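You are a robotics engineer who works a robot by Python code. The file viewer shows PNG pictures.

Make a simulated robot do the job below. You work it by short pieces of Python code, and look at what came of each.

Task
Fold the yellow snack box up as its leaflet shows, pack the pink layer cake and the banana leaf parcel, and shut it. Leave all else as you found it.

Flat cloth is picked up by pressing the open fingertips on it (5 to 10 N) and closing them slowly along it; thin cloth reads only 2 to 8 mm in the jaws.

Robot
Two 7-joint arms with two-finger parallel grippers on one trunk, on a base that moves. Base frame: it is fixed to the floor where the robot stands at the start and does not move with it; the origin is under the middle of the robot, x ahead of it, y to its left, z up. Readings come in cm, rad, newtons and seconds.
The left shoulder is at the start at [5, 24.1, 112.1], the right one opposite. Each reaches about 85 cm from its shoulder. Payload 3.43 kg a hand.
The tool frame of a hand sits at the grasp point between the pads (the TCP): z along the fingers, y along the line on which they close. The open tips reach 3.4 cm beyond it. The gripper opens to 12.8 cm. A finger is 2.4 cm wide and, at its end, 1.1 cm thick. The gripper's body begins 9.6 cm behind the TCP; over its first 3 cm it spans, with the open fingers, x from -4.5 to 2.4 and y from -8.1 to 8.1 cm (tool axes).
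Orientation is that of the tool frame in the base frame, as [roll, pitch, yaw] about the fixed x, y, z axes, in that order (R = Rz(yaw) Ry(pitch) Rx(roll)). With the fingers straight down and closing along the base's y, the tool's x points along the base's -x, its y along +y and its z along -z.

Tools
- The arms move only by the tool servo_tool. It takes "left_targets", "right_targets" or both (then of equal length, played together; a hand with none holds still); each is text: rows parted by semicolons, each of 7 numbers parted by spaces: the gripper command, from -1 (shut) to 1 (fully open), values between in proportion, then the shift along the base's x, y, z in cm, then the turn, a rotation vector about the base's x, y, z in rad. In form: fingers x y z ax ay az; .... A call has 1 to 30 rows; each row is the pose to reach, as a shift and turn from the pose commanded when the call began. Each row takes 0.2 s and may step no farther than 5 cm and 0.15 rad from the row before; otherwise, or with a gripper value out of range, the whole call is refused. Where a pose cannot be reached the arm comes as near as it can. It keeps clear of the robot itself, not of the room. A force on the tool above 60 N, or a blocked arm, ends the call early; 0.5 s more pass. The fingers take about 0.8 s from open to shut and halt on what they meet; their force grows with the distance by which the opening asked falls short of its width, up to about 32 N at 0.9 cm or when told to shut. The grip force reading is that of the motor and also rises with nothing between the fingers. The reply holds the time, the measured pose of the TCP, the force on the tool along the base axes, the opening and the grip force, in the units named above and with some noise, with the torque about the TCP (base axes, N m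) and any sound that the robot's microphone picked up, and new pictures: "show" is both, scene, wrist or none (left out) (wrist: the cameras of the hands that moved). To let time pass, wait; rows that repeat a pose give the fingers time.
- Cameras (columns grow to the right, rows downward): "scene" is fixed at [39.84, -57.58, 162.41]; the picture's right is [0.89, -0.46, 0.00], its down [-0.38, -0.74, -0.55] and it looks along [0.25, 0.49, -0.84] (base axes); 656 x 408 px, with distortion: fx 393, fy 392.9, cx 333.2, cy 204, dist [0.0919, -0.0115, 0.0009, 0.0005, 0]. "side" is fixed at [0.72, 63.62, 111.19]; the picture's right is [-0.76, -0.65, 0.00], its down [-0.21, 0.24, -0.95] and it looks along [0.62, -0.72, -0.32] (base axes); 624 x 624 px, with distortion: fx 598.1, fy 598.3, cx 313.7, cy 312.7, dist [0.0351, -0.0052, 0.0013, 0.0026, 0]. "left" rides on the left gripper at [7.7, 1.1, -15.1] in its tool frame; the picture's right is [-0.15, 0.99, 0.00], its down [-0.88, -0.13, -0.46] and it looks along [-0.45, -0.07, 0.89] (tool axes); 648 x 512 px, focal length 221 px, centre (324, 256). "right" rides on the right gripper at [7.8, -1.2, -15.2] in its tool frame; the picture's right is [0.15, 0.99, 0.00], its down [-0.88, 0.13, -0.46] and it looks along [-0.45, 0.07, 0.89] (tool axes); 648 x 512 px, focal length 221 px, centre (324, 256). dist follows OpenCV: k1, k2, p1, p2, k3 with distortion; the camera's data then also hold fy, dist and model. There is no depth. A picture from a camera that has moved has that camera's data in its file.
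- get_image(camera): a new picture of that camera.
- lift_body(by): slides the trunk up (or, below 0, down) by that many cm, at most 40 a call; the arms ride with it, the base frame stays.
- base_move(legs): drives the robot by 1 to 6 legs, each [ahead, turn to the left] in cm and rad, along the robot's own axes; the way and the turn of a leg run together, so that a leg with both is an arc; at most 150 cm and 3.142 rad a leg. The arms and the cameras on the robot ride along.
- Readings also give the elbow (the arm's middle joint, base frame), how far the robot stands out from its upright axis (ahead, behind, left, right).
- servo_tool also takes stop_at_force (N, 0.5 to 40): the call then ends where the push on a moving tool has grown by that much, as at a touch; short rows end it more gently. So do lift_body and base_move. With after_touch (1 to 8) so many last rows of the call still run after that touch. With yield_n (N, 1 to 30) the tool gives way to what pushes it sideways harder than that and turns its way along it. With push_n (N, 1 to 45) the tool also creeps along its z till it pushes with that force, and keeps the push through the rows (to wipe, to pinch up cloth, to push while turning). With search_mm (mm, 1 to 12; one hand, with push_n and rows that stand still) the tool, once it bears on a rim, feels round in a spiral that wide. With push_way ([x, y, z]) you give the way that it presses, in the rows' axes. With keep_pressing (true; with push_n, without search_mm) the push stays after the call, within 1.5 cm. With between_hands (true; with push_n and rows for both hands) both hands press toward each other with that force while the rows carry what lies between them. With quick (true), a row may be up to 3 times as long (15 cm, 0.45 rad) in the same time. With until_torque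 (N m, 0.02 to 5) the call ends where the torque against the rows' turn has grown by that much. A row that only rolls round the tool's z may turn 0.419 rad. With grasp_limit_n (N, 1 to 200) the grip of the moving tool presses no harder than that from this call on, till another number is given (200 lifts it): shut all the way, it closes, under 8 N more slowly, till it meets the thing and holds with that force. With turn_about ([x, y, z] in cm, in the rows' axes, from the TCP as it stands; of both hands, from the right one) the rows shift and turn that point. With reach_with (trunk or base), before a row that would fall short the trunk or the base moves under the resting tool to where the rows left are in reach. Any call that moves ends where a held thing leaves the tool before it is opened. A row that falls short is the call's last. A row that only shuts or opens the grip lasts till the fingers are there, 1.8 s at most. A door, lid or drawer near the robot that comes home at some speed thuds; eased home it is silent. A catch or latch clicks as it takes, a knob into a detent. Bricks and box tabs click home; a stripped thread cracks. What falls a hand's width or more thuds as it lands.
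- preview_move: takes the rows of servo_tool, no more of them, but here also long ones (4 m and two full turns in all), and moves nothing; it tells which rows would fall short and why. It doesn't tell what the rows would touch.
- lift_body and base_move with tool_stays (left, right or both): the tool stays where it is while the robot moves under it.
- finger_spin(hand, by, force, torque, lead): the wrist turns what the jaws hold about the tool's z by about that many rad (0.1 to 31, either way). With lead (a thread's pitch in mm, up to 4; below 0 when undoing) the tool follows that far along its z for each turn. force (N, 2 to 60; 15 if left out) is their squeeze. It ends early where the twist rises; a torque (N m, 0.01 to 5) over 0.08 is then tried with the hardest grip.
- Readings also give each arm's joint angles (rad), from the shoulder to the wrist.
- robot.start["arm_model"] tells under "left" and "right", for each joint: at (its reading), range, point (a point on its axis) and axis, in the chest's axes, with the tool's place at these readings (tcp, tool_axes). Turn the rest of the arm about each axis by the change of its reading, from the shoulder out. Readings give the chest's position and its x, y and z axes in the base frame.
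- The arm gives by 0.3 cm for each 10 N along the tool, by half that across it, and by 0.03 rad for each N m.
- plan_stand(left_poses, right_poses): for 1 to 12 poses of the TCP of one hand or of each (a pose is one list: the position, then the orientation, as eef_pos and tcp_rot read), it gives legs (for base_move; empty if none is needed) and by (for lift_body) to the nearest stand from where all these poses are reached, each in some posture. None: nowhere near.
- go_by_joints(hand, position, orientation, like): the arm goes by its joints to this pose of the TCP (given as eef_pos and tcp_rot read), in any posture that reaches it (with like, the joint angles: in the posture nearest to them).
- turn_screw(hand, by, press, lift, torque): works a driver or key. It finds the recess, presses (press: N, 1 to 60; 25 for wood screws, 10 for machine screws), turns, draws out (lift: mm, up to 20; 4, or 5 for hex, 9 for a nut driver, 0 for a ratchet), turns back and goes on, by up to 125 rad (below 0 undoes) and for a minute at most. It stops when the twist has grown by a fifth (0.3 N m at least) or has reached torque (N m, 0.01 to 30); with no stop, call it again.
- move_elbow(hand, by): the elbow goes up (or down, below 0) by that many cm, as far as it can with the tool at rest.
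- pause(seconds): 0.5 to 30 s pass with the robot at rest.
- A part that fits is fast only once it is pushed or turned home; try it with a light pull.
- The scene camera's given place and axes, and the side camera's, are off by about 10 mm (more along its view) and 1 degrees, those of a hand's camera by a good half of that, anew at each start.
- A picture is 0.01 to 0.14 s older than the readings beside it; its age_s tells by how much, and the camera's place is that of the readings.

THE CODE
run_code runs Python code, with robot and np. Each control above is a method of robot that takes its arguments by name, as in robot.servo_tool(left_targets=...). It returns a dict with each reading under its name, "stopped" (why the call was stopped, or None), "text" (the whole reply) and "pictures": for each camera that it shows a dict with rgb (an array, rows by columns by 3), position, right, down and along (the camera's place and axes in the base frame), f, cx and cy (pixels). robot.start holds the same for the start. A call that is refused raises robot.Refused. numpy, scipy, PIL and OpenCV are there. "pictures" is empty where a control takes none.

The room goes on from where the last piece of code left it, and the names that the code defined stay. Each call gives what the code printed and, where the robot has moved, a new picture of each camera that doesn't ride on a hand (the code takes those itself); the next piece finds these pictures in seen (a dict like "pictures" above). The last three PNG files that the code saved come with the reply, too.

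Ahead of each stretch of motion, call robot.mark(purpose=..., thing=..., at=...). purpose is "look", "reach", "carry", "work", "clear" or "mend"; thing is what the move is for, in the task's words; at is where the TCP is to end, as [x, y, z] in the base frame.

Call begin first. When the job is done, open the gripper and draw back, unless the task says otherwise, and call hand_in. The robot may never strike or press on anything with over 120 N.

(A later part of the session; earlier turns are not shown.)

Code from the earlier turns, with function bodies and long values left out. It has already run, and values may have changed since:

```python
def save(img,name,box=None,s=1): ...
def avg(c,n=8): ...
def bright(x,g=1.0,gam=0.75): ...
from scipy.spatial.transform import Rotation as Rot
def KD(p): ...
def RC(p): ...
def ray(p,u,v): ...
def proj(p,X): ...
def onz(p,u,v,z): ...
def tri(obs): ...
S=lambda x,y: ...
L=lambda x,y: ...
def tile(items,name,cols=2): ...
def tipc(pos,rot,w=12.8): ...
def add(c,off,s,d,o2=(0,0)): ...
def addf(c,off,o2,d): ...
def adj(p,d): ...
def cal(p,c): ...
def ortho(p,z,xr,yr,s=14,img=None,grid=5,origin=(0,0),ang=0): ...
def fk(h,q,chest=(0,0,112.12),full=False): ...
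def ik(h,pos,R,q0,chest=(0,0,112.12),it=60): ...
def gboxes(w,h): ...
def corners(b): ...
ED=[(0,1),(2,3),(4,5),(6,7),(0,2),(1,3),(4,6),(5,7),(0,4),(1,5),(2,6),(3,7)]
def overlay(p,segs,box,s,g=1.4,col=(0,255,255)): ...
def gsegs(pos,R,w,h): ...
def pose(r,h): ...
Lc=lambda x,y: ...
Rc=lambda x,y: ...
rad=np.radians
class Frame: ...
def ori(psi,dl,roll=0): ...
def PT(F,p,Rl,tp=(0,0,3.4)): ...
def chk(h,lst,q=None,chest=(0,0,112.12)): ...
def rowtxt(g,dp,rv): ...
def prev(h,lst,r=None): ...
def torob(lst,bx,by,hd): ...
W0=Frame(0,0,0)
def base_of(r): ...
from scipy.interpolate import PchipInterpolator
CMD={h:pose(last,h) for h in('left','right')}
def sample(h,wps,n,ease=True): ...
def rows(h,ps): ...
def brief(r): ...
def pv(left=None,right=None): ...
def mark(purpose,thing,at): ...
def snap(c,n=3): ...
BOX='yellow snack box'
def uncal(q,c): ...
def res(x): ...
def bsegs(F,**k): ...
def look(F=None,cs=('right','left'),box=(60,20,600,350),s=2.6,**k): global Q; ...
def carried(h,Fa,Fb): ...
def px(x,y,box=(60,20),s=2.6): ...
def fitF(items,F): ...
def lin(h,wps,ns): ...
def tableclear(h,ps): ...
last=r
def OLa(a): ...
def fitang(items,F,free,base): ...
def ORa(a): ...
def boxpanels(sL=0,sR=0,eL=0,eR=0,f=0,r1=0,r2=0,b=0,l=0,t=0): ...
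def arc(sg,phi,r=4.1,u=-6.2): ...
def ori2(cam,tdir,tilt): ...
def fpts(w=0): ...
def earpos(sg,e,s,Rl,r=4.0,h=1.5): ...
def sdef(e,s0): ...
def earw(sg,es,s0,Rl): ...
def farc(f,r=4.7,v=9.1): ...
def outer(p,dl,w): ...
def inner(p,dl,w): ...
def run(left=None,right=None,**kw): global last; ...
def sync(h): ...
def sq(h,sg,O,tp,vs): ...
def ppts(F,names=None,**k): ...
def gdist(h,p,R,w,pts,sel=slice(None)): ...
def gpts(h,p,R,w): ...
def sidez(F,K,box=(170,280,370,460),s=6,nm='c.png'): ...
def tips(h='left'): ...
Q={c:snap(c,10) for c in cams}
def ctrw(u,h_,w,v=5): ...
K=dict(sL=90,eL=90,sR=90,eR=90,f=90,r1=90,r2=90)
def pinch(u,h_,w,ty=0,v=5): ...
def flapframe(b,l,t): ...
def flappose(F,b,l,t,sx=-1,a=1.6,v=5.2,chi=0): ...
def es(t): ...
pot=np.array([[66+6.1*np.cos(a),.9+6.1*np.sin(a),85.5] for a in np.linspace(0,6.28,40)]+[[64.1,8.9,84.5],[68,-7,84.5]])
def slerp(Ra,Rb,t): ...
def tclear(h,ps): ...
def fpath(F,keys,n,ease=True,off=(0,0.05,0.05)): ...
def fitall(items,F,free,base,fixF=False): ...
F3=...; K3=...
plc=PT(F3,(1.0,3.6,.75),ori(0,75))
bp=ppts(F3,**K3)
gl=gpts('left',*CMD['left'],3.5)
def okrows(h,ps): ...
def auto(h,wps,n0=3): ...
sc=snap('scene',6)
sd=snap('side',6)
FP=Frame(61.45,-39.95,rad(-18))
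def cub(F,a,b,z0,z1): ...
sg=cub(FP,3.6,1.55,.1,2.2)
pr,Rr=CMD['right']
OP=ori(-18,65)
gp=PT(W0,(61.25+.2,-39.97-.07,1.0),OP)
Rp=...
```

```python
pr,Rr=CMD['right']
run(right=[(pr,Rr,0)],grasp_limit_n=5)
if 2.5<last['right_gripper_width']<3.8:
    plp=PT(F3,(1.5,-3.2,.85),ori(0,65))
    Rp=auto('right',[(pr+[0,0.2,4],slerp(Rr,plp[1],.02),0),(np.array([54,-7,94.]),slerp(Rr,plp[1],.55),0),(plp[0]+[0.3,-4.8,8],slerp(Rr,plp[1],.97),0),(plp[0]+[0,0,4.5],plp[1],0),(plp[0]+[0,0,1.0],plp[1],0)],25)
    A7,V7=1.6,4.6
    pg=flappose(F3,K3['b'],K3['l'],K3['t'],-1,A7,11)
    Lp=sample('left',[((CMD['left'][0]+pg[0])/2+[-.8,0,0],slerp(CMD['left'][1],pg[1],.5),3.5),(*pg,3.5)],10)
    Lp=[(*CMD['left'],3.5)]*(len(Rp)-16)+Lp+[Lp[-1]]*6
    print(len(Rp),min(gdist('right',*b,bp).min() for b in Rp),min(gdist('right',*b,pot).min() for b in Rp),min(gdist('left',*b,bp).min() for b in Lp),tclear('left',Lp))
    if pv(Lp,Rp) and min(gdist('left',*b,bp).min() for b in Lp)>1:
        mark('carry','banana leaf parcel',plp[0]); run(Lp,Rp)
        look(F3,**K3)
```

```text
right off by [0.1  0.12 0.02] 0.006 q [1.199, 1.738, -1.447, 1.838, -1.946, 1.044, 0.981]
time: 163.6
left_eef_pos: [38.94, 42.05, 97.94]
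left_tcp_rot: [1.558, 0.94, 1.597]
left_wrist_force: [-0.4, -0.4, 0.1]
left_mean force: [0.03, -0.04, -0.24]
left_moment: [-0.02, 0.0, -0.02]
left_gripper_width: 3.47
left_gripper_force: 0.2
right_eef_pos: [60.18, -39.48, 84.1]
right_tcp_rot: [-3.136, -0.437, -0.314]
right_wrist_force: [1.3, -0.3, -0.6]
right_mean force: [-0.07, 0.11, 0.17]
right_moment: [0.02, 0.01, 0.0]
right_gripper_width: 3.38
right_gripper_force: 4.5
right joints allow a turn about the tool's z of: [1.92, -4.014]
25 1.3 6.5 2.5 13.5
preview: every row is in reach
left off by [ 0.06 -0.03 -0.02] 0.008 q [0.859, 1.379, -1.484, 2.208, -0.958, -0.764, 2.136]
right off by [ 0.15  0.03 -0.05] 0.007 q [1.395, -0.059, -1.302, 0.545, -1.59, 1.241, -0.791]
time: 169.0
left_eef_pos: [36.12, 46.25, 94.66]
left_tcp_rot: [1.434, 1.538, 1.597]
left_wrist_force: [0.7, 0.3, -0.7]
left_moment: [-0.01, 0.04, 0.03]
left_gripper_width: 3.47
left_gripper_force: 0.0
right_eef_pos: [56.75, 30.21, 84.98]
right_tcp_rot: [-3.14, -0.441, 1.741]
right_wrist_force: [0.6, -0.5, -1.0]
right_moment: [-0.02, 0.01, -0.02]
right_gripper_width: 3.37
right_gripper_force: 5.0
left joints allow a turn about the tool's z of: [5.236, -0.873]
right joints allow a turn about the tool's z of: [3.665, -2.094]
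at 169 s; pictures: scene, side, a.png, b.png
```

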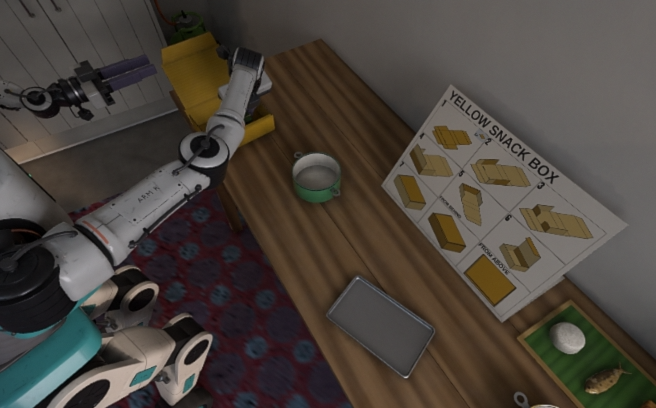

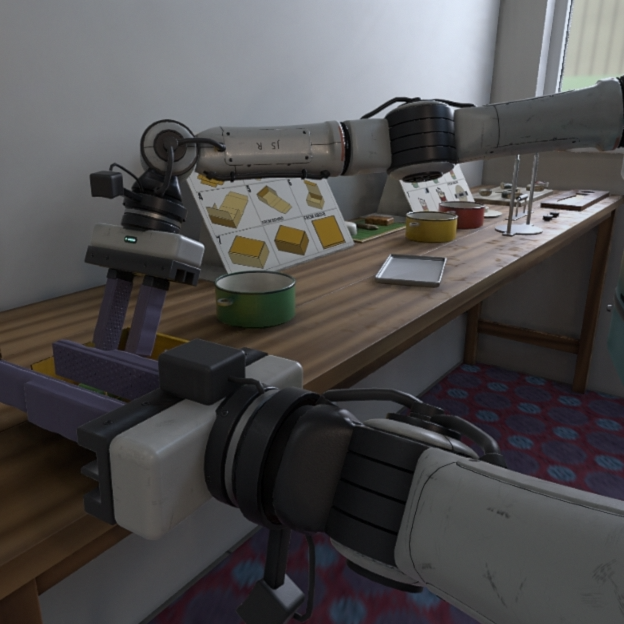

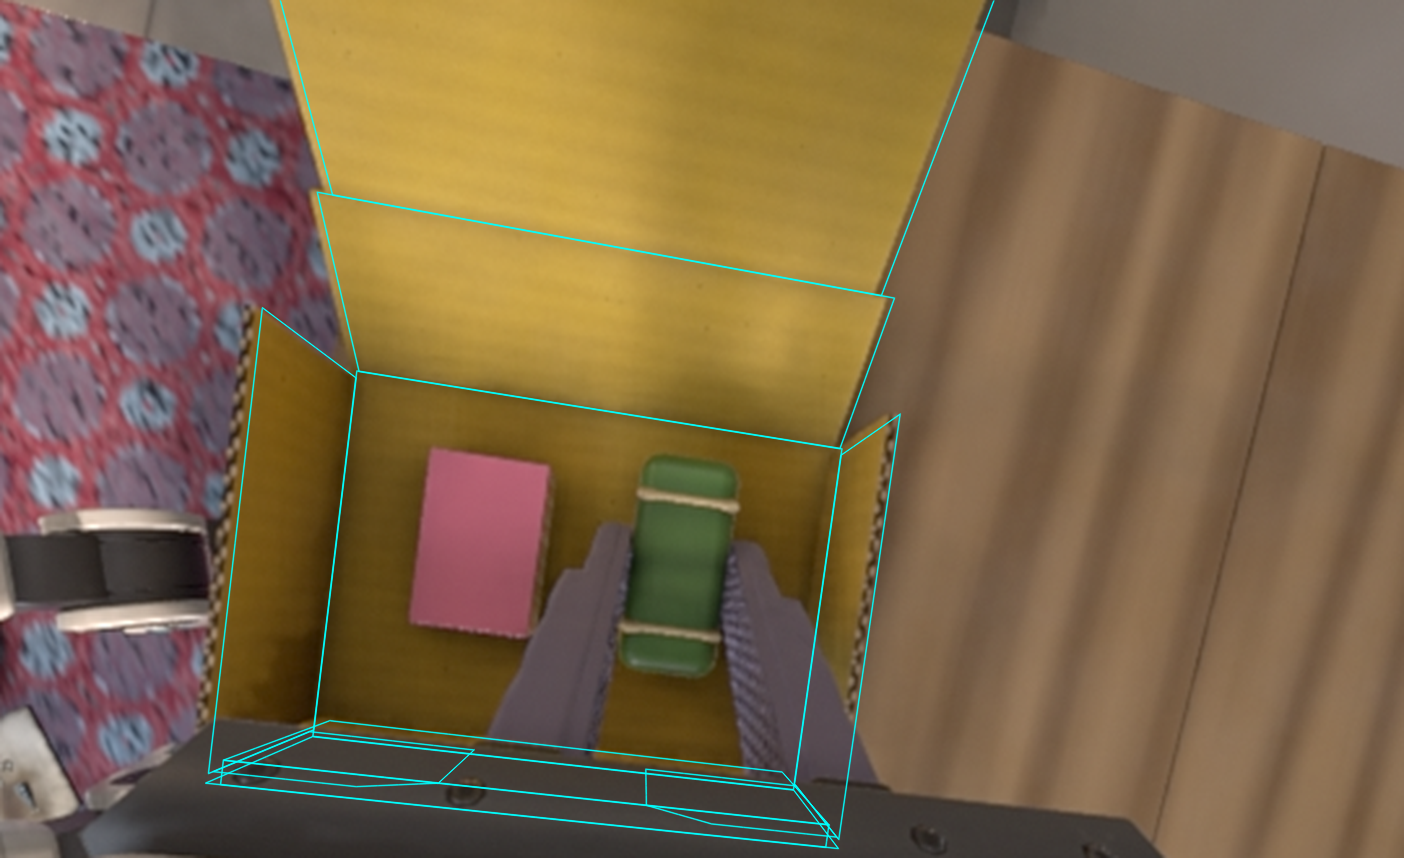

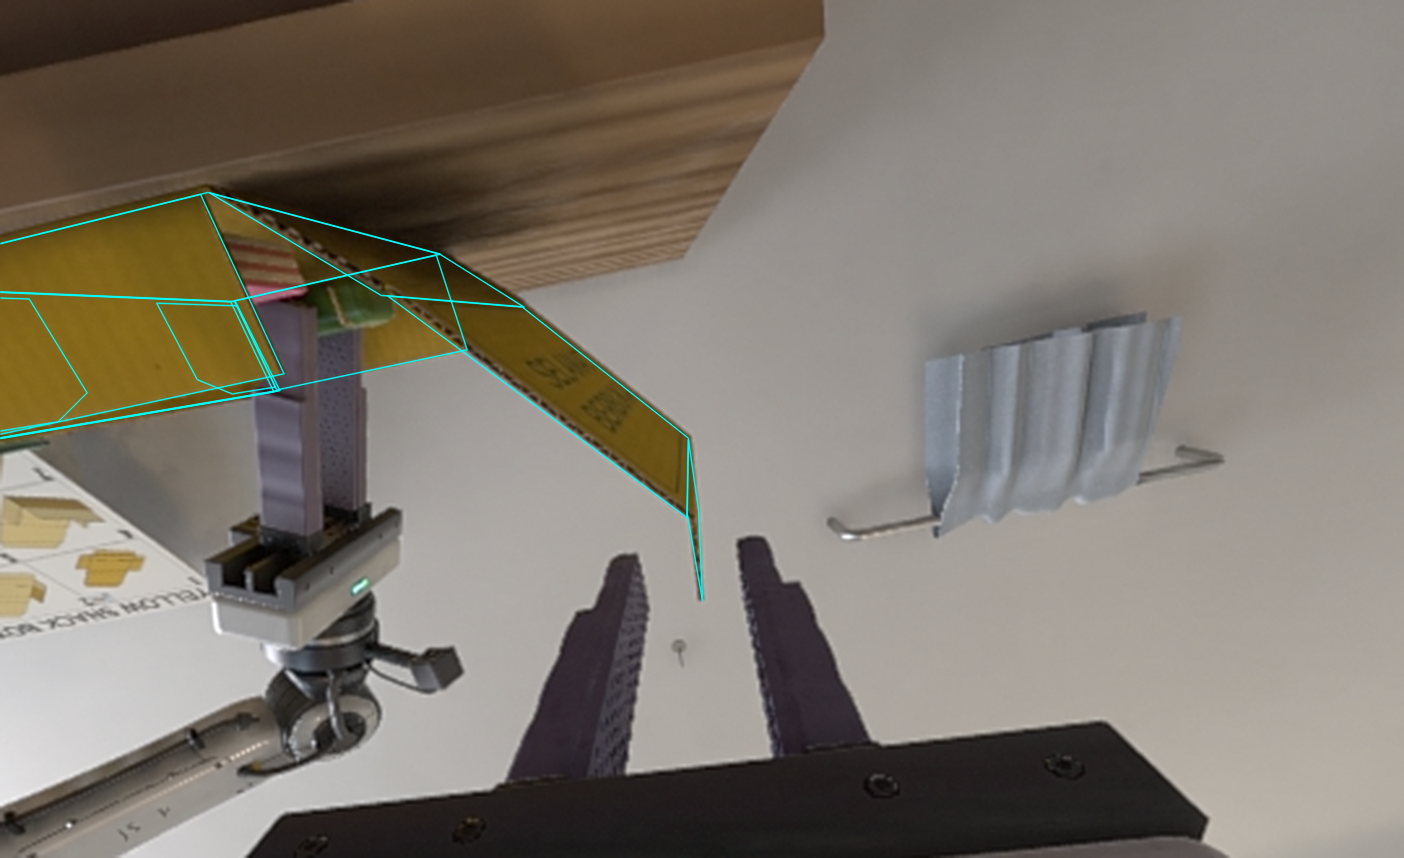

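```python
pr,Rr=CMD['right']
run(right=[(pr-[0,0,d],Rr,0) for d in(.4,.7,.85,.95)],stop_at_force=1.5)
pr,Rr=CMD['right']
run(right=[(pr,Rr,4.6)])
F3=Frame(53.36,29.57,rad(99.6))
HI=(1.15,0,3.4); OR7=ori(0,74)
Rr7=PT(F3,(-6.25,-1.5,5.6),OR7,HI)
Rp=auto('right',[(*PT(F3,(1.2,-3.2,5.8),ori(0,66),HI),4.6),(*PT(F3,(-2.5,-2.4,8.0),ori(0,70),HI),4.6),(Rr7[0]+[0,0,1.0],Rr7[1],4.6)],9)
print([float(gdist('right',*b,bp).min()) for b in Rp])
if pv(right=Rp):
    mark('reach',BOX,Rr7[0]); run(right=Rp)
    look(F3,**K3); save(overlay(Q['right'],bsegs(F3,**K3),(200,160,460,290),5.4,1.3),'c.png')
seq=[(41,7,44),(60,15,60),(80,25,78),(86,50,92),(86,70,96),(85,83,95)]
pv(left=[(*flappose(F3,*s,-1,A7,V7),0) for s in seq])
```

```text
right off by [-0.15  0.11 -0.09] 0.006 q [1.381, -0.063, -1.307, 0.543, -1.595, 1.227, -0.791]
time: 170.2
left_eef_pos: [36.11, 46.26, 94.65]
left_tcp_rot: [1.434, 1.538, 1.597]
left_wrist_force: [-0.5, -0.4, -0.3]
left_moment: [0.01, -0.02, 0.01]
left_gripper_width: 3.47
left_gripper_force: 0.1
right_eef_pos: [56.45, 30.29, 83.99]
right_tcp_rot: [3.141, -0.442, 1.738]
right_wrist_force: [-0.1, 0.2, -1.4]
right_moment: [-0.02, 0.0, 0.04]
right_gripper_width: 3.37
right_gripper_force: 4.4
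right joints allow a turn about the tool's z of: [3.665, -2.094]
right off by [-0.15  0.12 -0.06] 0.006 q [1.381, -0.063, -1.307, 0.541, -1.595, 1.227, -0.792]
time: 171.0
left_eef_pos: [36.11, 46.25, 94.66]
left_tcp_rot: [1.428, 1.54, 1.596]
left_wrist_force: [-0.4, 0.6, 0.5]
left_mean force: [-0.12, 0.08, 0.06]
left_moment: [0.0, 0.02, 0.02]
left_gripper_width: 3.47
left_gripper_force: 0.0
right_eef_pos: [56.45, 30.3, 84.02]
right_tcp_rot: [3.141, -0.442, 1.738]
right_wrist_force: [0.6, -0.1, 1.0]
right_mean force: [0.27, 0.03, -0.66]
right_moment: [0.03, -0.01, 0.0]
right_gripper_width: 4.56
right_gripper_force: 0.1
right joints allow a turn about the tool's z of: [3.665, -2.094]
[1.5, 2.6, 2.6, 2.8, 3.3, 2.3, 1.7, 1.4, 1.1]
preview: every row is in reach
right off by [-0.12  0.19 -0.03] 0.005 q [1.47, 0.213, -1.353, 0.997, -1.607, 1.442, -0.557]
time: 173.3
left_eef_pos: [36.11, 46.25, 94.66]
left_tcp_rot: [1.436, 1.539, 1.603]
left_wrist_force: [0.4, -0.1, -0.1]
left_moment: [0.01, -0.01, 0.0]
left_gripper_width: 3.47
left_gripper_force: 0.0
right_eef_pos: [56.1, 21.83, 89.62]
right_tcp_rot: [-3.137, -0.281, 1.739]
right_wrist_force: [0.1, 1.1, -0.2]
right_moment: [-0.06, -0.01, 0.01]
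right_gripper_width: 4.56
right_gripper_force: 0.1
right joints allow a turn about the tool's z of: [3.491, -2.443]
preview: every row is in reach
at 173 s; pictures: scene, side, a.png, b.png, c.png
```

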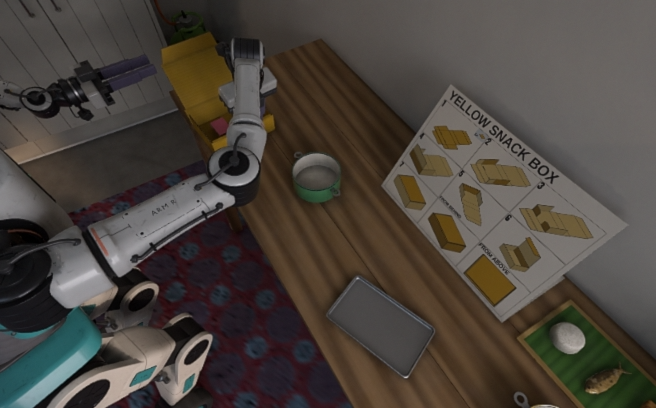

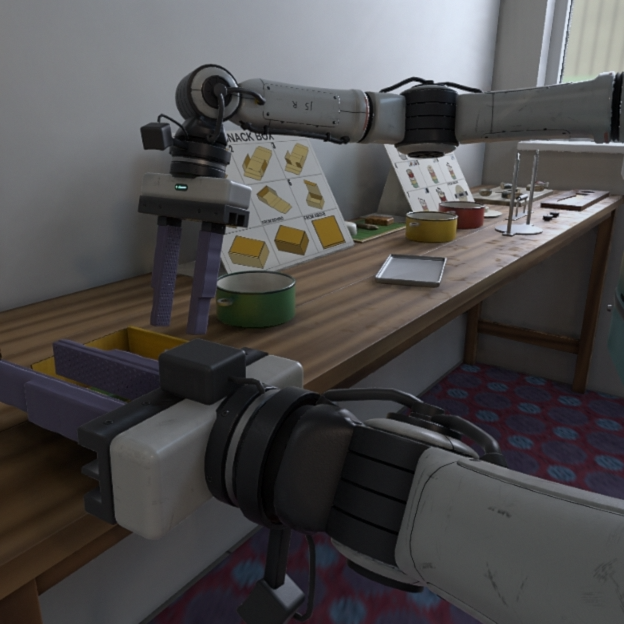

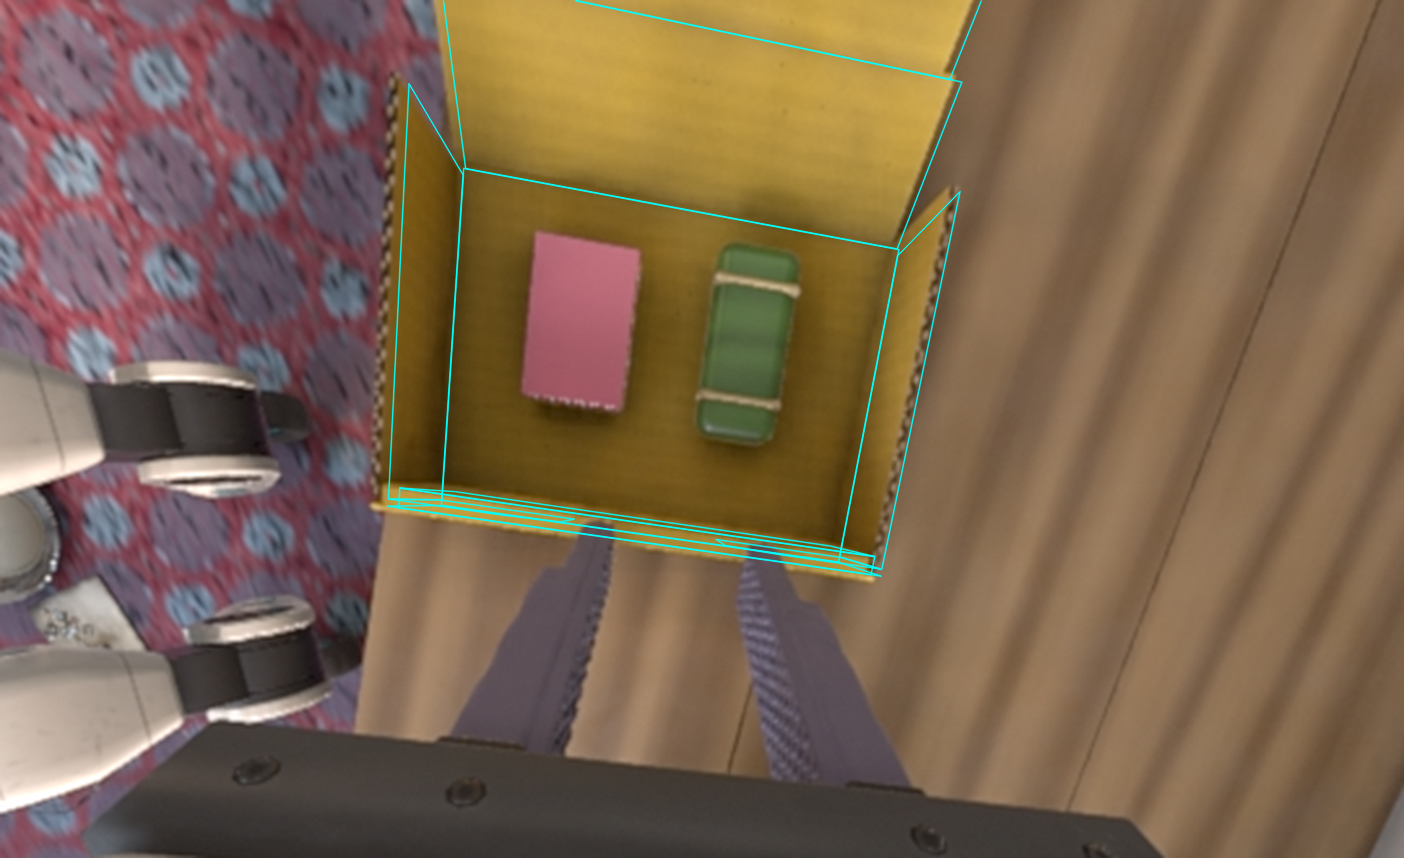

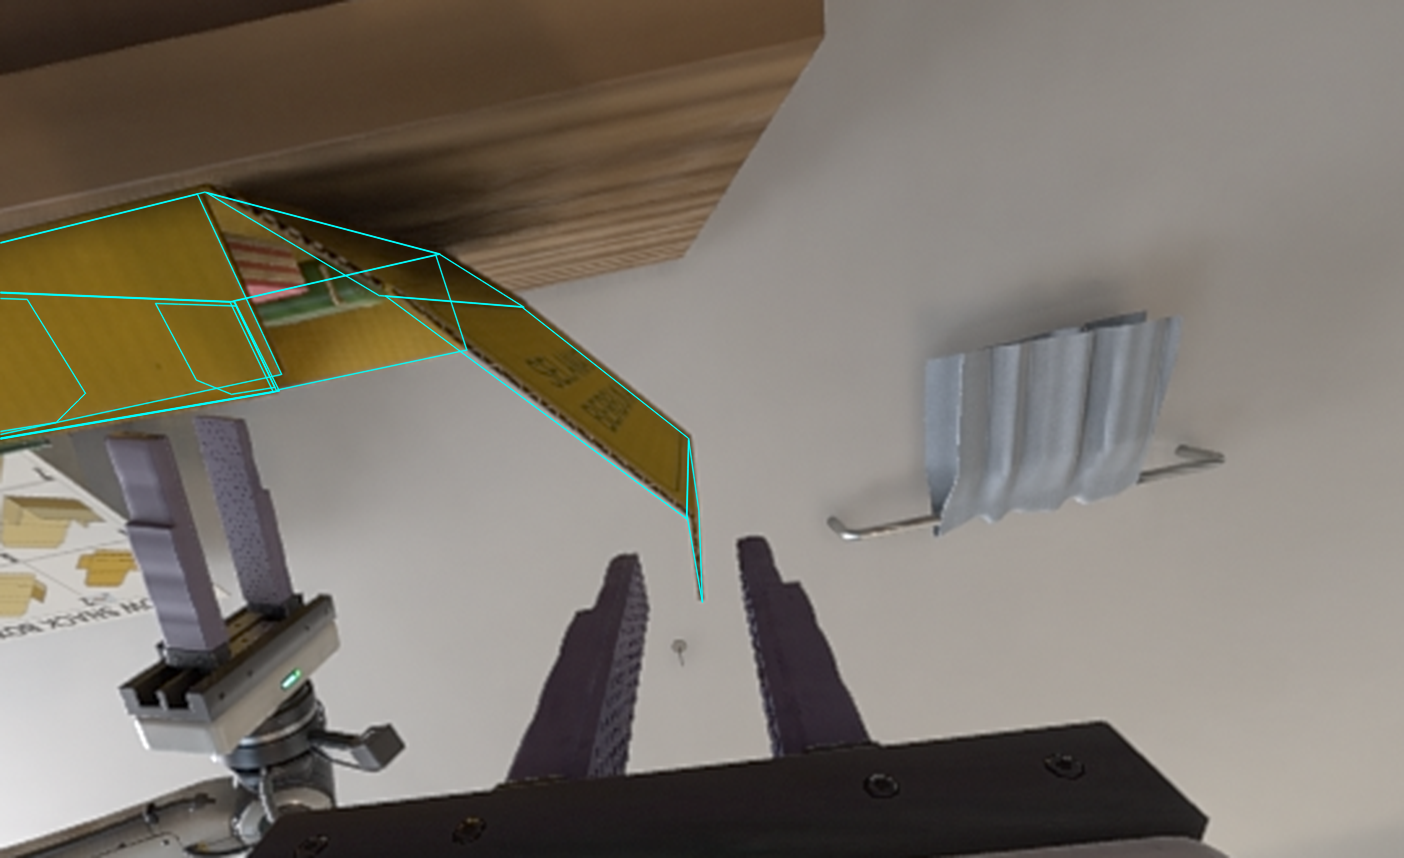

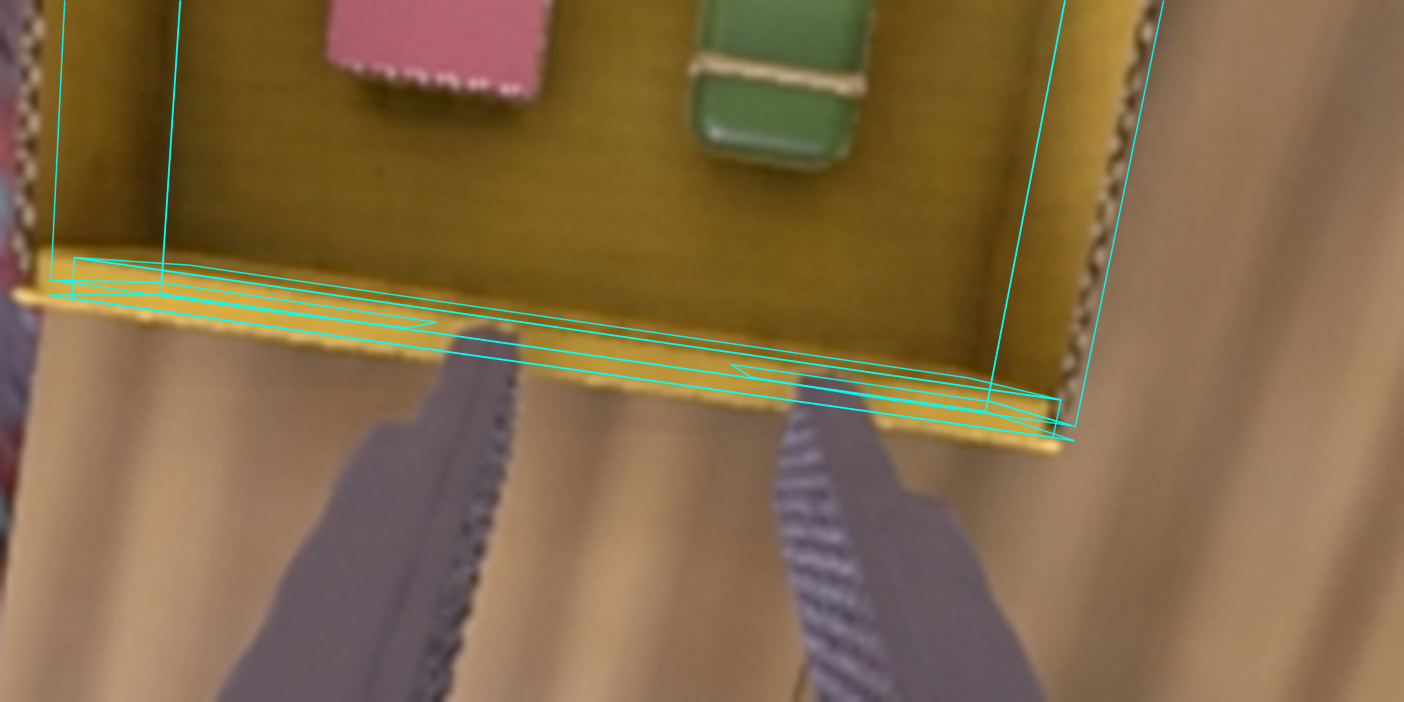

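```python
pr,Rr=CMD['right']
mark('work',BOX,pr-[0,0,1])
run(right=[(pr+[0,-.05,-.5],Rr,4.6),(pr+[0,-.08,-.8],Rr,4.6),(pr+[0,-.08,-.8],Rr,4.6),(pr+[0,-.08,-.8],Rr,4.6)],push_n=14,push_way=[0,0,-1],keep_pressing=True)
print('R hi corner',F3.l(pose(last,'right')[0]+pose(last,'right')[1]@HI))
look(F3,**K3)
```

```text
right off by [-0.11  0.08 -0.27] 0.016 q [1.449, 0.222, -1.356, 1.004, -1.614, 1.414, -0.562]
time: 174.2
left_eef_pos: [35.85, 46.14, 94.67]
left_tcp_rot: [1.381, 1.537, 1.547]
left_wrist_force: [-0.3, -0.4, 0.5]
left_mean force: [-0.36, -0.07, 0.11]
left_moment: [0.02, 0.02, 0.04]
left_gripper_width: 3.47
left_gripper_force: 0.1
right_eef_pos: [56.11, 21.64, 88.58]
right_tcp_rot: [3.14, -0.295, 1.739]
right_wrist_force: [-2.2, -1.3, 15.6]
right_mean force: [-1.68, -2.01, 16.17]
right_still pressing with: 14
right_moment: [0.21, 0.03, -0.08]
right_gripper_width: 4.56
right_gripper_force: 0.1
right joints allow a turn about the tool's z of: [3.491, -2.443]
R hi corner [-6.189 -1.393  5.561]
at 174 s; pictures: scene, side, a.png, b.png
```

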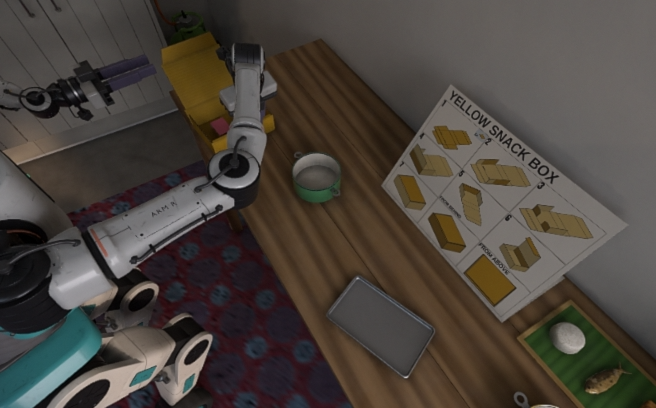

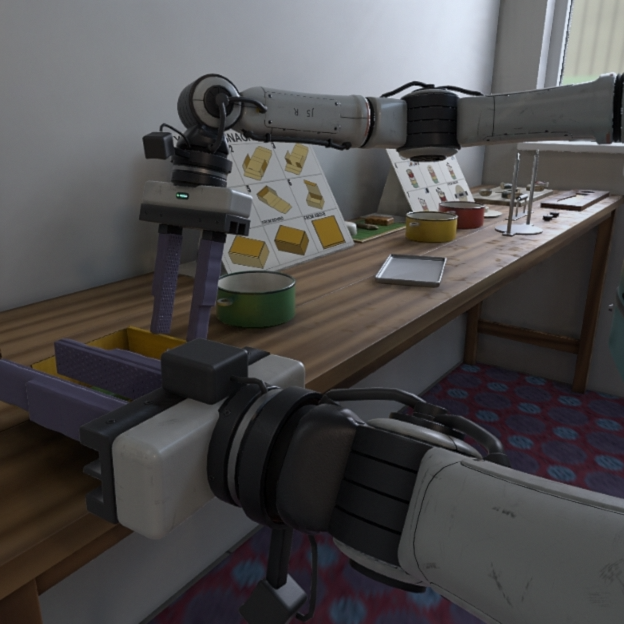

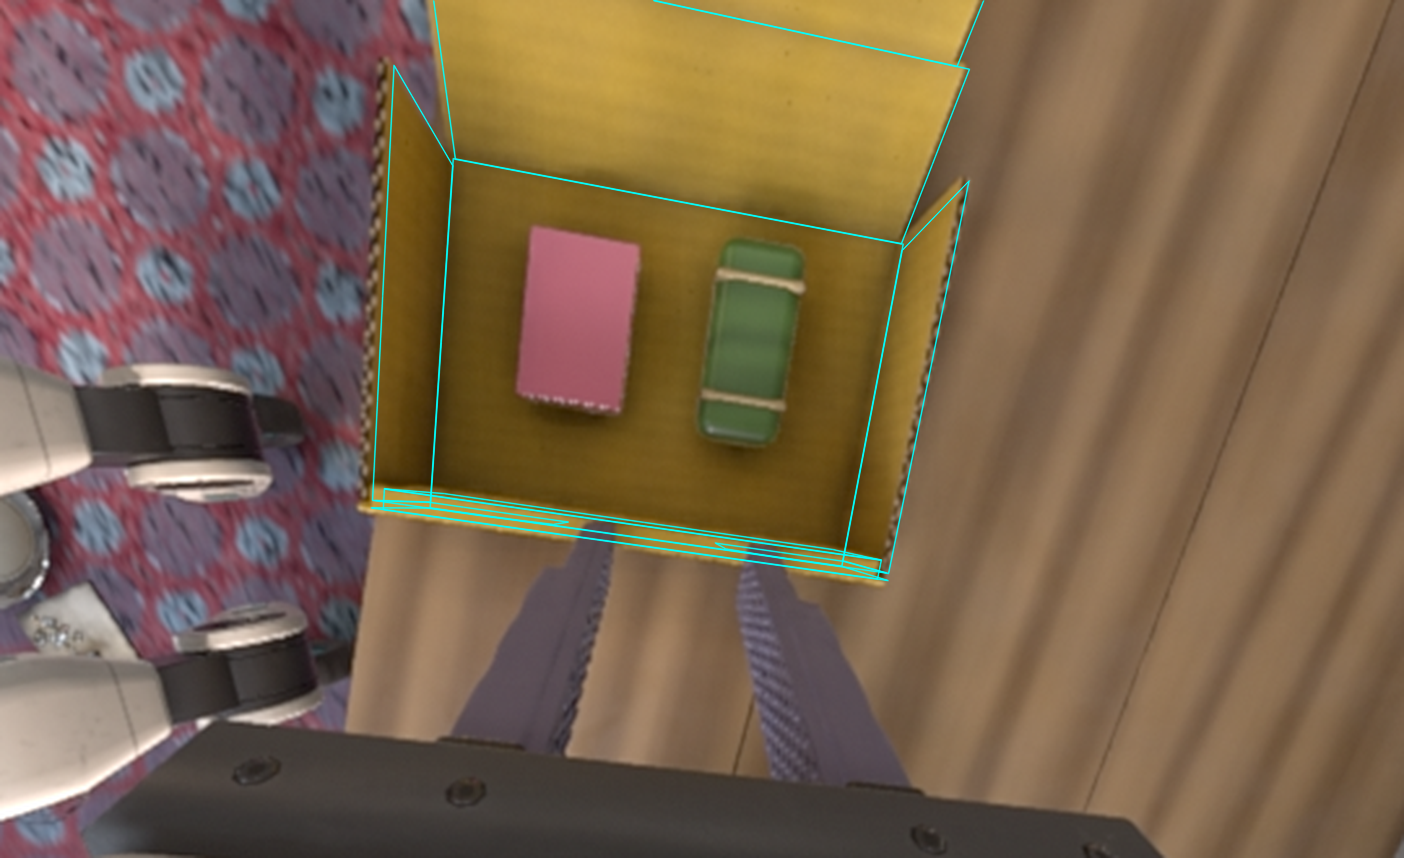

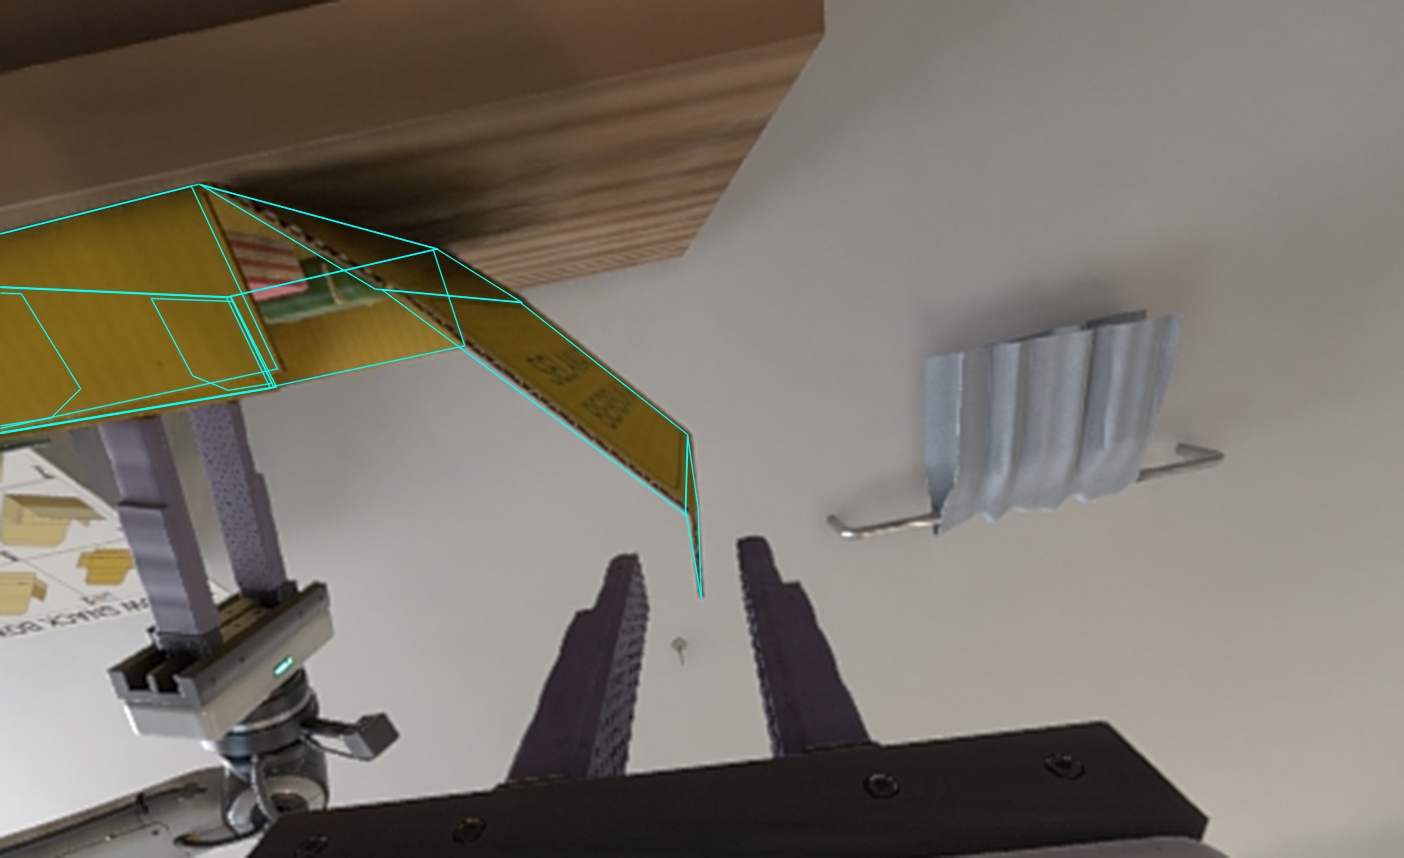

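```python
F3=Frame(53.3,29.68,rad(99.6)); A7=1.5
sync('left')
g=flappose(F3,K3['b'],K3['l'],K3['t'],-1,A7,V7)
mark('reach',BOX,g[0])
run(left=sample('left',[(*g,1.8)],4)+[(*g,0)]*2)
look(F3,cs=('left',),**K3); save(overlay(Q['right'],bsegs(F3,**K3),(0,0,648,300),2.2,1.15),'b.png'); save(overlay(Q['left'],bsegs(F3,**K3),(270,170,380,280),9,1.6),'c.png')
```

```text
left off by [-0.11  0.24  0.04] 0.005 q [0.923, 1.208, -1.426, 2.019, -0.827, -0.668, 2.054]
time: 176.9
left_eef_pos: [42.08, 47.65, 94.63]
left_tcp_rot: [1.682, 1.544, 1.845]
left_wrist_force: [-1.1, 2.0, 2.3]
left_mean force: [-0.19, 1.07, 0.7]
left_moment: [0.03, -0.03, -0.05]
left_gripper_width: 0.2
left_gripper_force: 31.8
right_eef_pos: [56.11, 21.64, 88.59]
right_tcp_rot: [-3.141, -0.293, 1.741]
right_wrist_force: [-1.8, -1.1, 13.4]
right_mean force: [-1.94, -1.33, 13.69]
right_still pressing with: 14
right_moment: [0.16, 0.04, 0.0]
right_gripper_width: 4.56
right_gripper_force: 0.1
left joints allow a turn about the tool's z of: [5.411, -3.665]
at 177 s; pictures: scene, side, a.png, b.png, c.png
```

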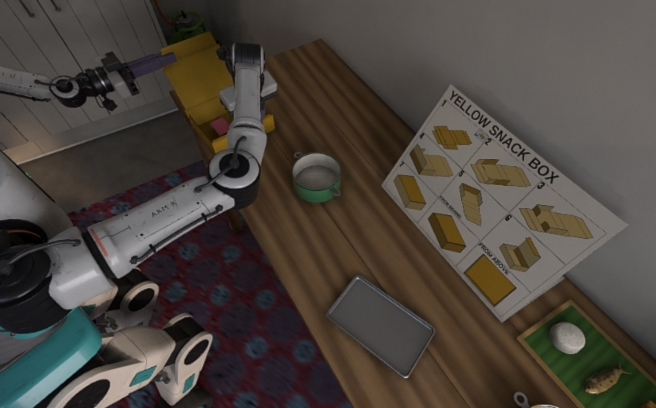

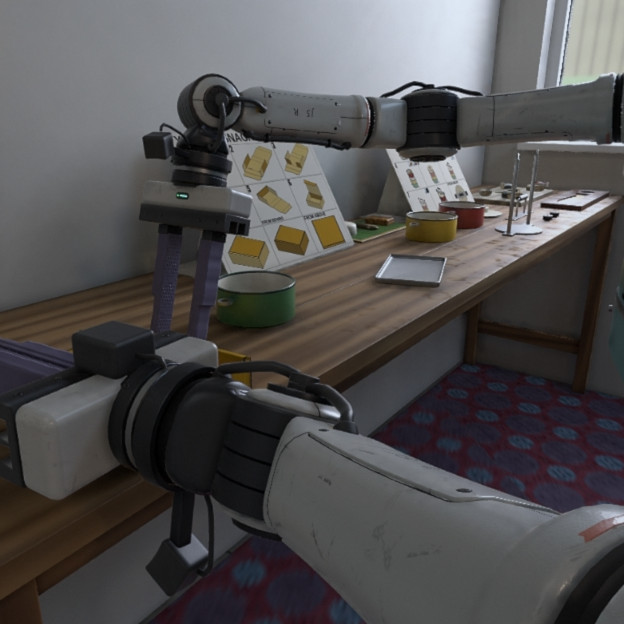

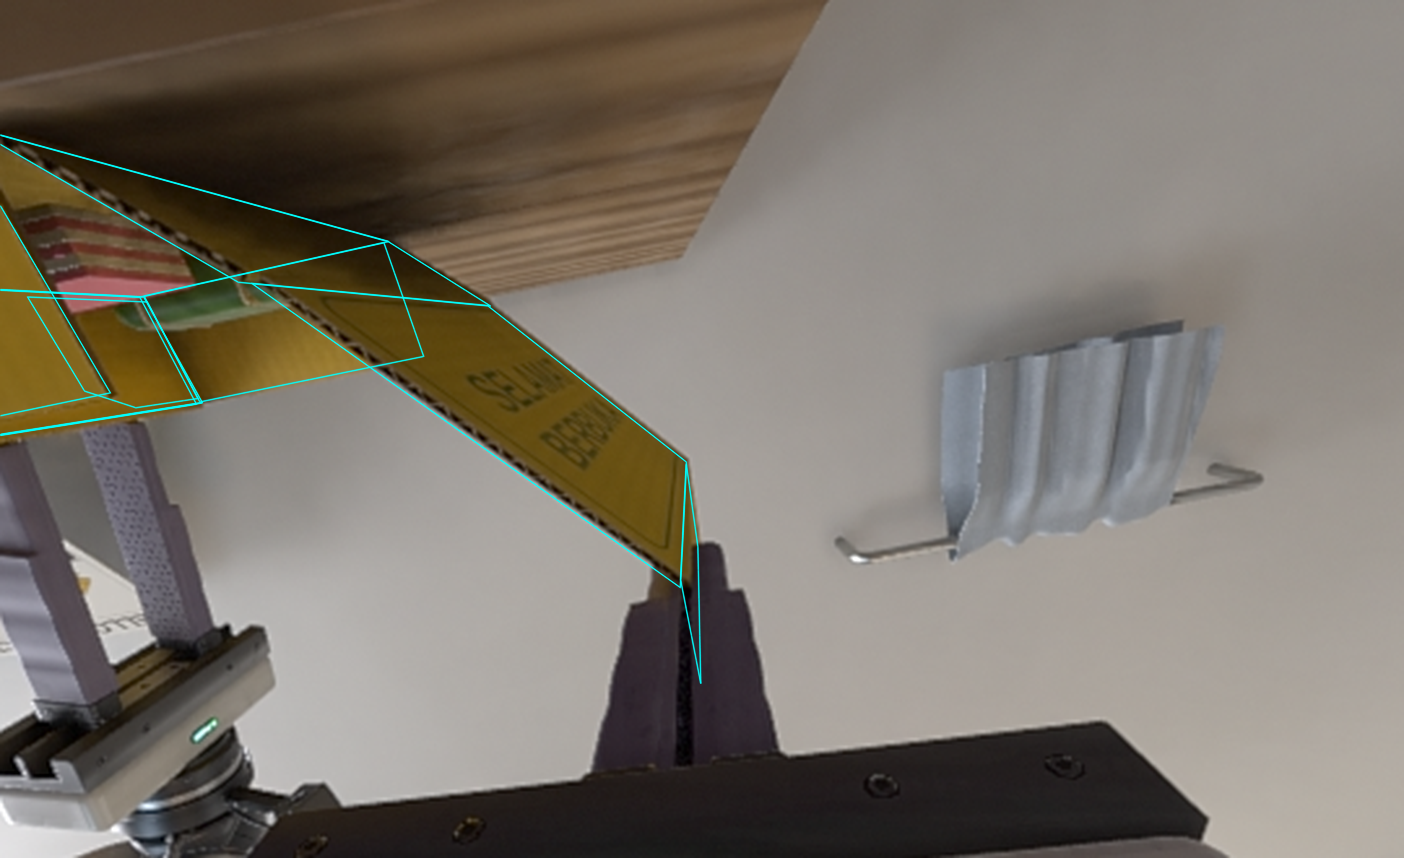

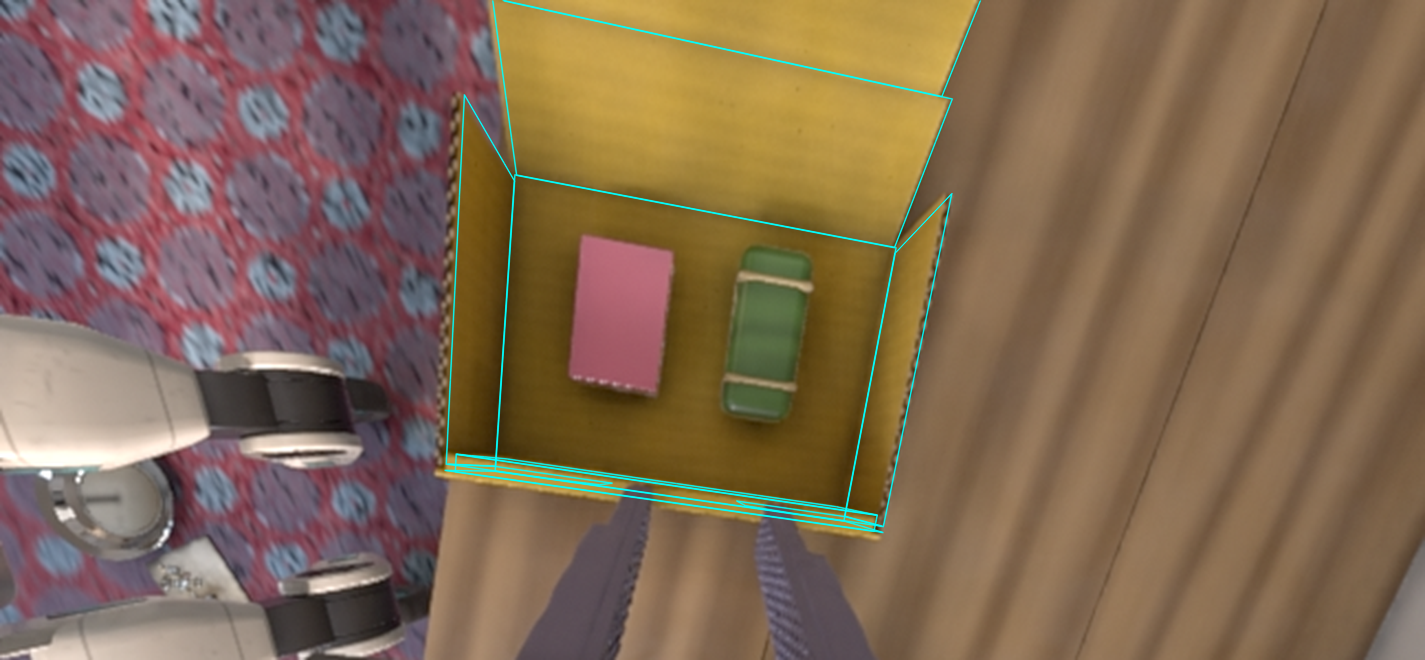

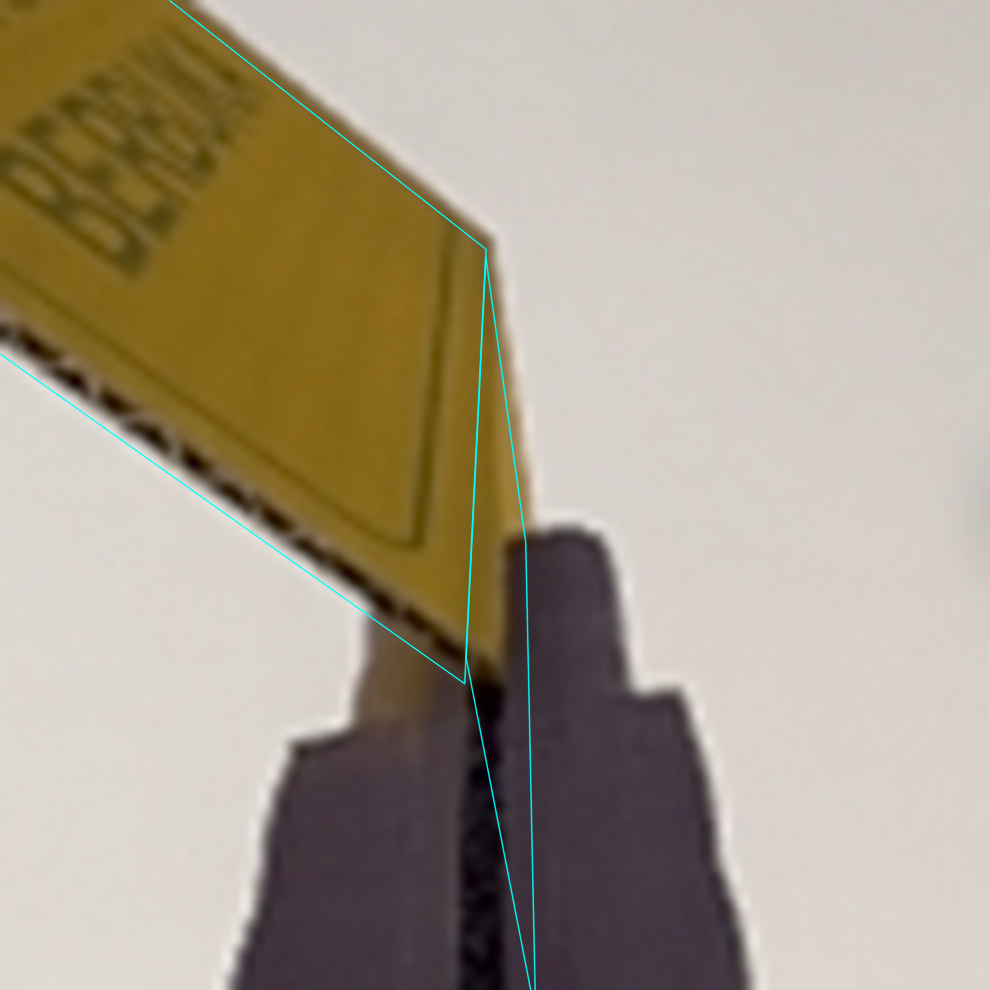

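```python
CMD['left']=pose(last,'left'); V7=4.66
def fpath(F,keys,n,ease=True,off=(0,0,0)):
    keys=np.array(keys,float); d=[]
    for a,b in zip(keys[:-1],keys[1:]):
        pa,pb=flappose(F,*a,-1,A7,V7),flappose(F,*b,-1,A7,V7); d.append(max(np.linalg.norm(pa[0]-pb[0])/3,abs(rad(a.sum()-b.sum()))/.15,1e-3))
    s=np.r_[0,np.cumsum(d)]; t=np.arange(1,n+1)/n
    if ease: t=es(t)
    A=PchipInterpolator(s,keys)(t*s[-1]); out=[]
    for a in A:
        p,R=flappose(F,*a,-1,A7,V7); out.append((p+off,R,0))
    return out,A
Lp,A=fpath(F3,[(41,6.6,44),(55,32,62),(69,60,81),(76,74,93),(78.5,79,95)],25)
pr,Rr=pose(last,'right')
for a,s in list(zip(Lp,A))[10::2]:
    Pc,d=flapframe(*s)
    print(s.round(),(Pc+4.5*d).round(1),gdist('right',pr,Rr,4.6,ppts(F3,['back','lid','flap'],**K,b=s[0],l=s[1],t=s[2])).min(),gdist('right',pr,Rr,4.6,gpts('left',*a)).min(),tclear('left',[a]))
if okrows('left',Lp) and pv(Lp):
    mark('work',BOX,Lp[-1][0]); run(Lp)
    K7=dict(K,b=78.5,l=79,t=95); look(F3,**K7); sidez(F3,K7,(0,220,330,480),4)
```

```text
[58. 37. 65.] [ 4.4  0.  18.8] 9.5 11.3 12.03
[61. 44. 70.] [ 1.4  0.  17.3] 8.7 9.4 11.62
[65. 52. 75.] [-1.1  0.  15.3] 7.7 9.1 9.89
[68. 59. 80.] [-2.9  0.  13.1] 5.3 7.2 8.66
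[71. 65. 85.] [-4.   0.  10.9] 3.6 5.2 7.98
[74. 70. 90.] [-4.6  0.   9. ] 2.6 3.9 7.68
[76. 75. 93.] [-5.   0.   7.3] 1.7 3.1 7.51
[78. 79. 95.] [-5.2  0.   5.9] 1.1 2.9 7.07
preview: every row is in reach
left off by [ 0.05 -0.26 -0.21] 0.006 q [1.342, 0.382, -2.18, 1.974, -0.543, -1.552, -0.744]
time: 182.3
left_eef_pos: [46.12, 23.83, 88.61]
left_tcp_rot: [1.557, -1.262, 1.75]
left_wrist_force: [-3.2, -1.8, 0.6]
left_moment: [-0.1, -0.01, 0.02]
left_gripper_width: 0.2
left_gripper_force: 31.8
right_eef_pos: [56.14, 21.65, 88.58]
right_tcp_rot: [3.141, -0.297, 1.738]
right_wrist_force: [0.0, -0.5, 13.5]
right_still pressing with: 14
right_moment: [0.15, 0.0, -0.01]
right_gripper_width: 4.58
right_gripper_force: 0.1
left joints allow a turn about the tool's z of: [2.618, -4.887]
at 182 s; pictures: scene, side, a.png, b.png, c.png
```

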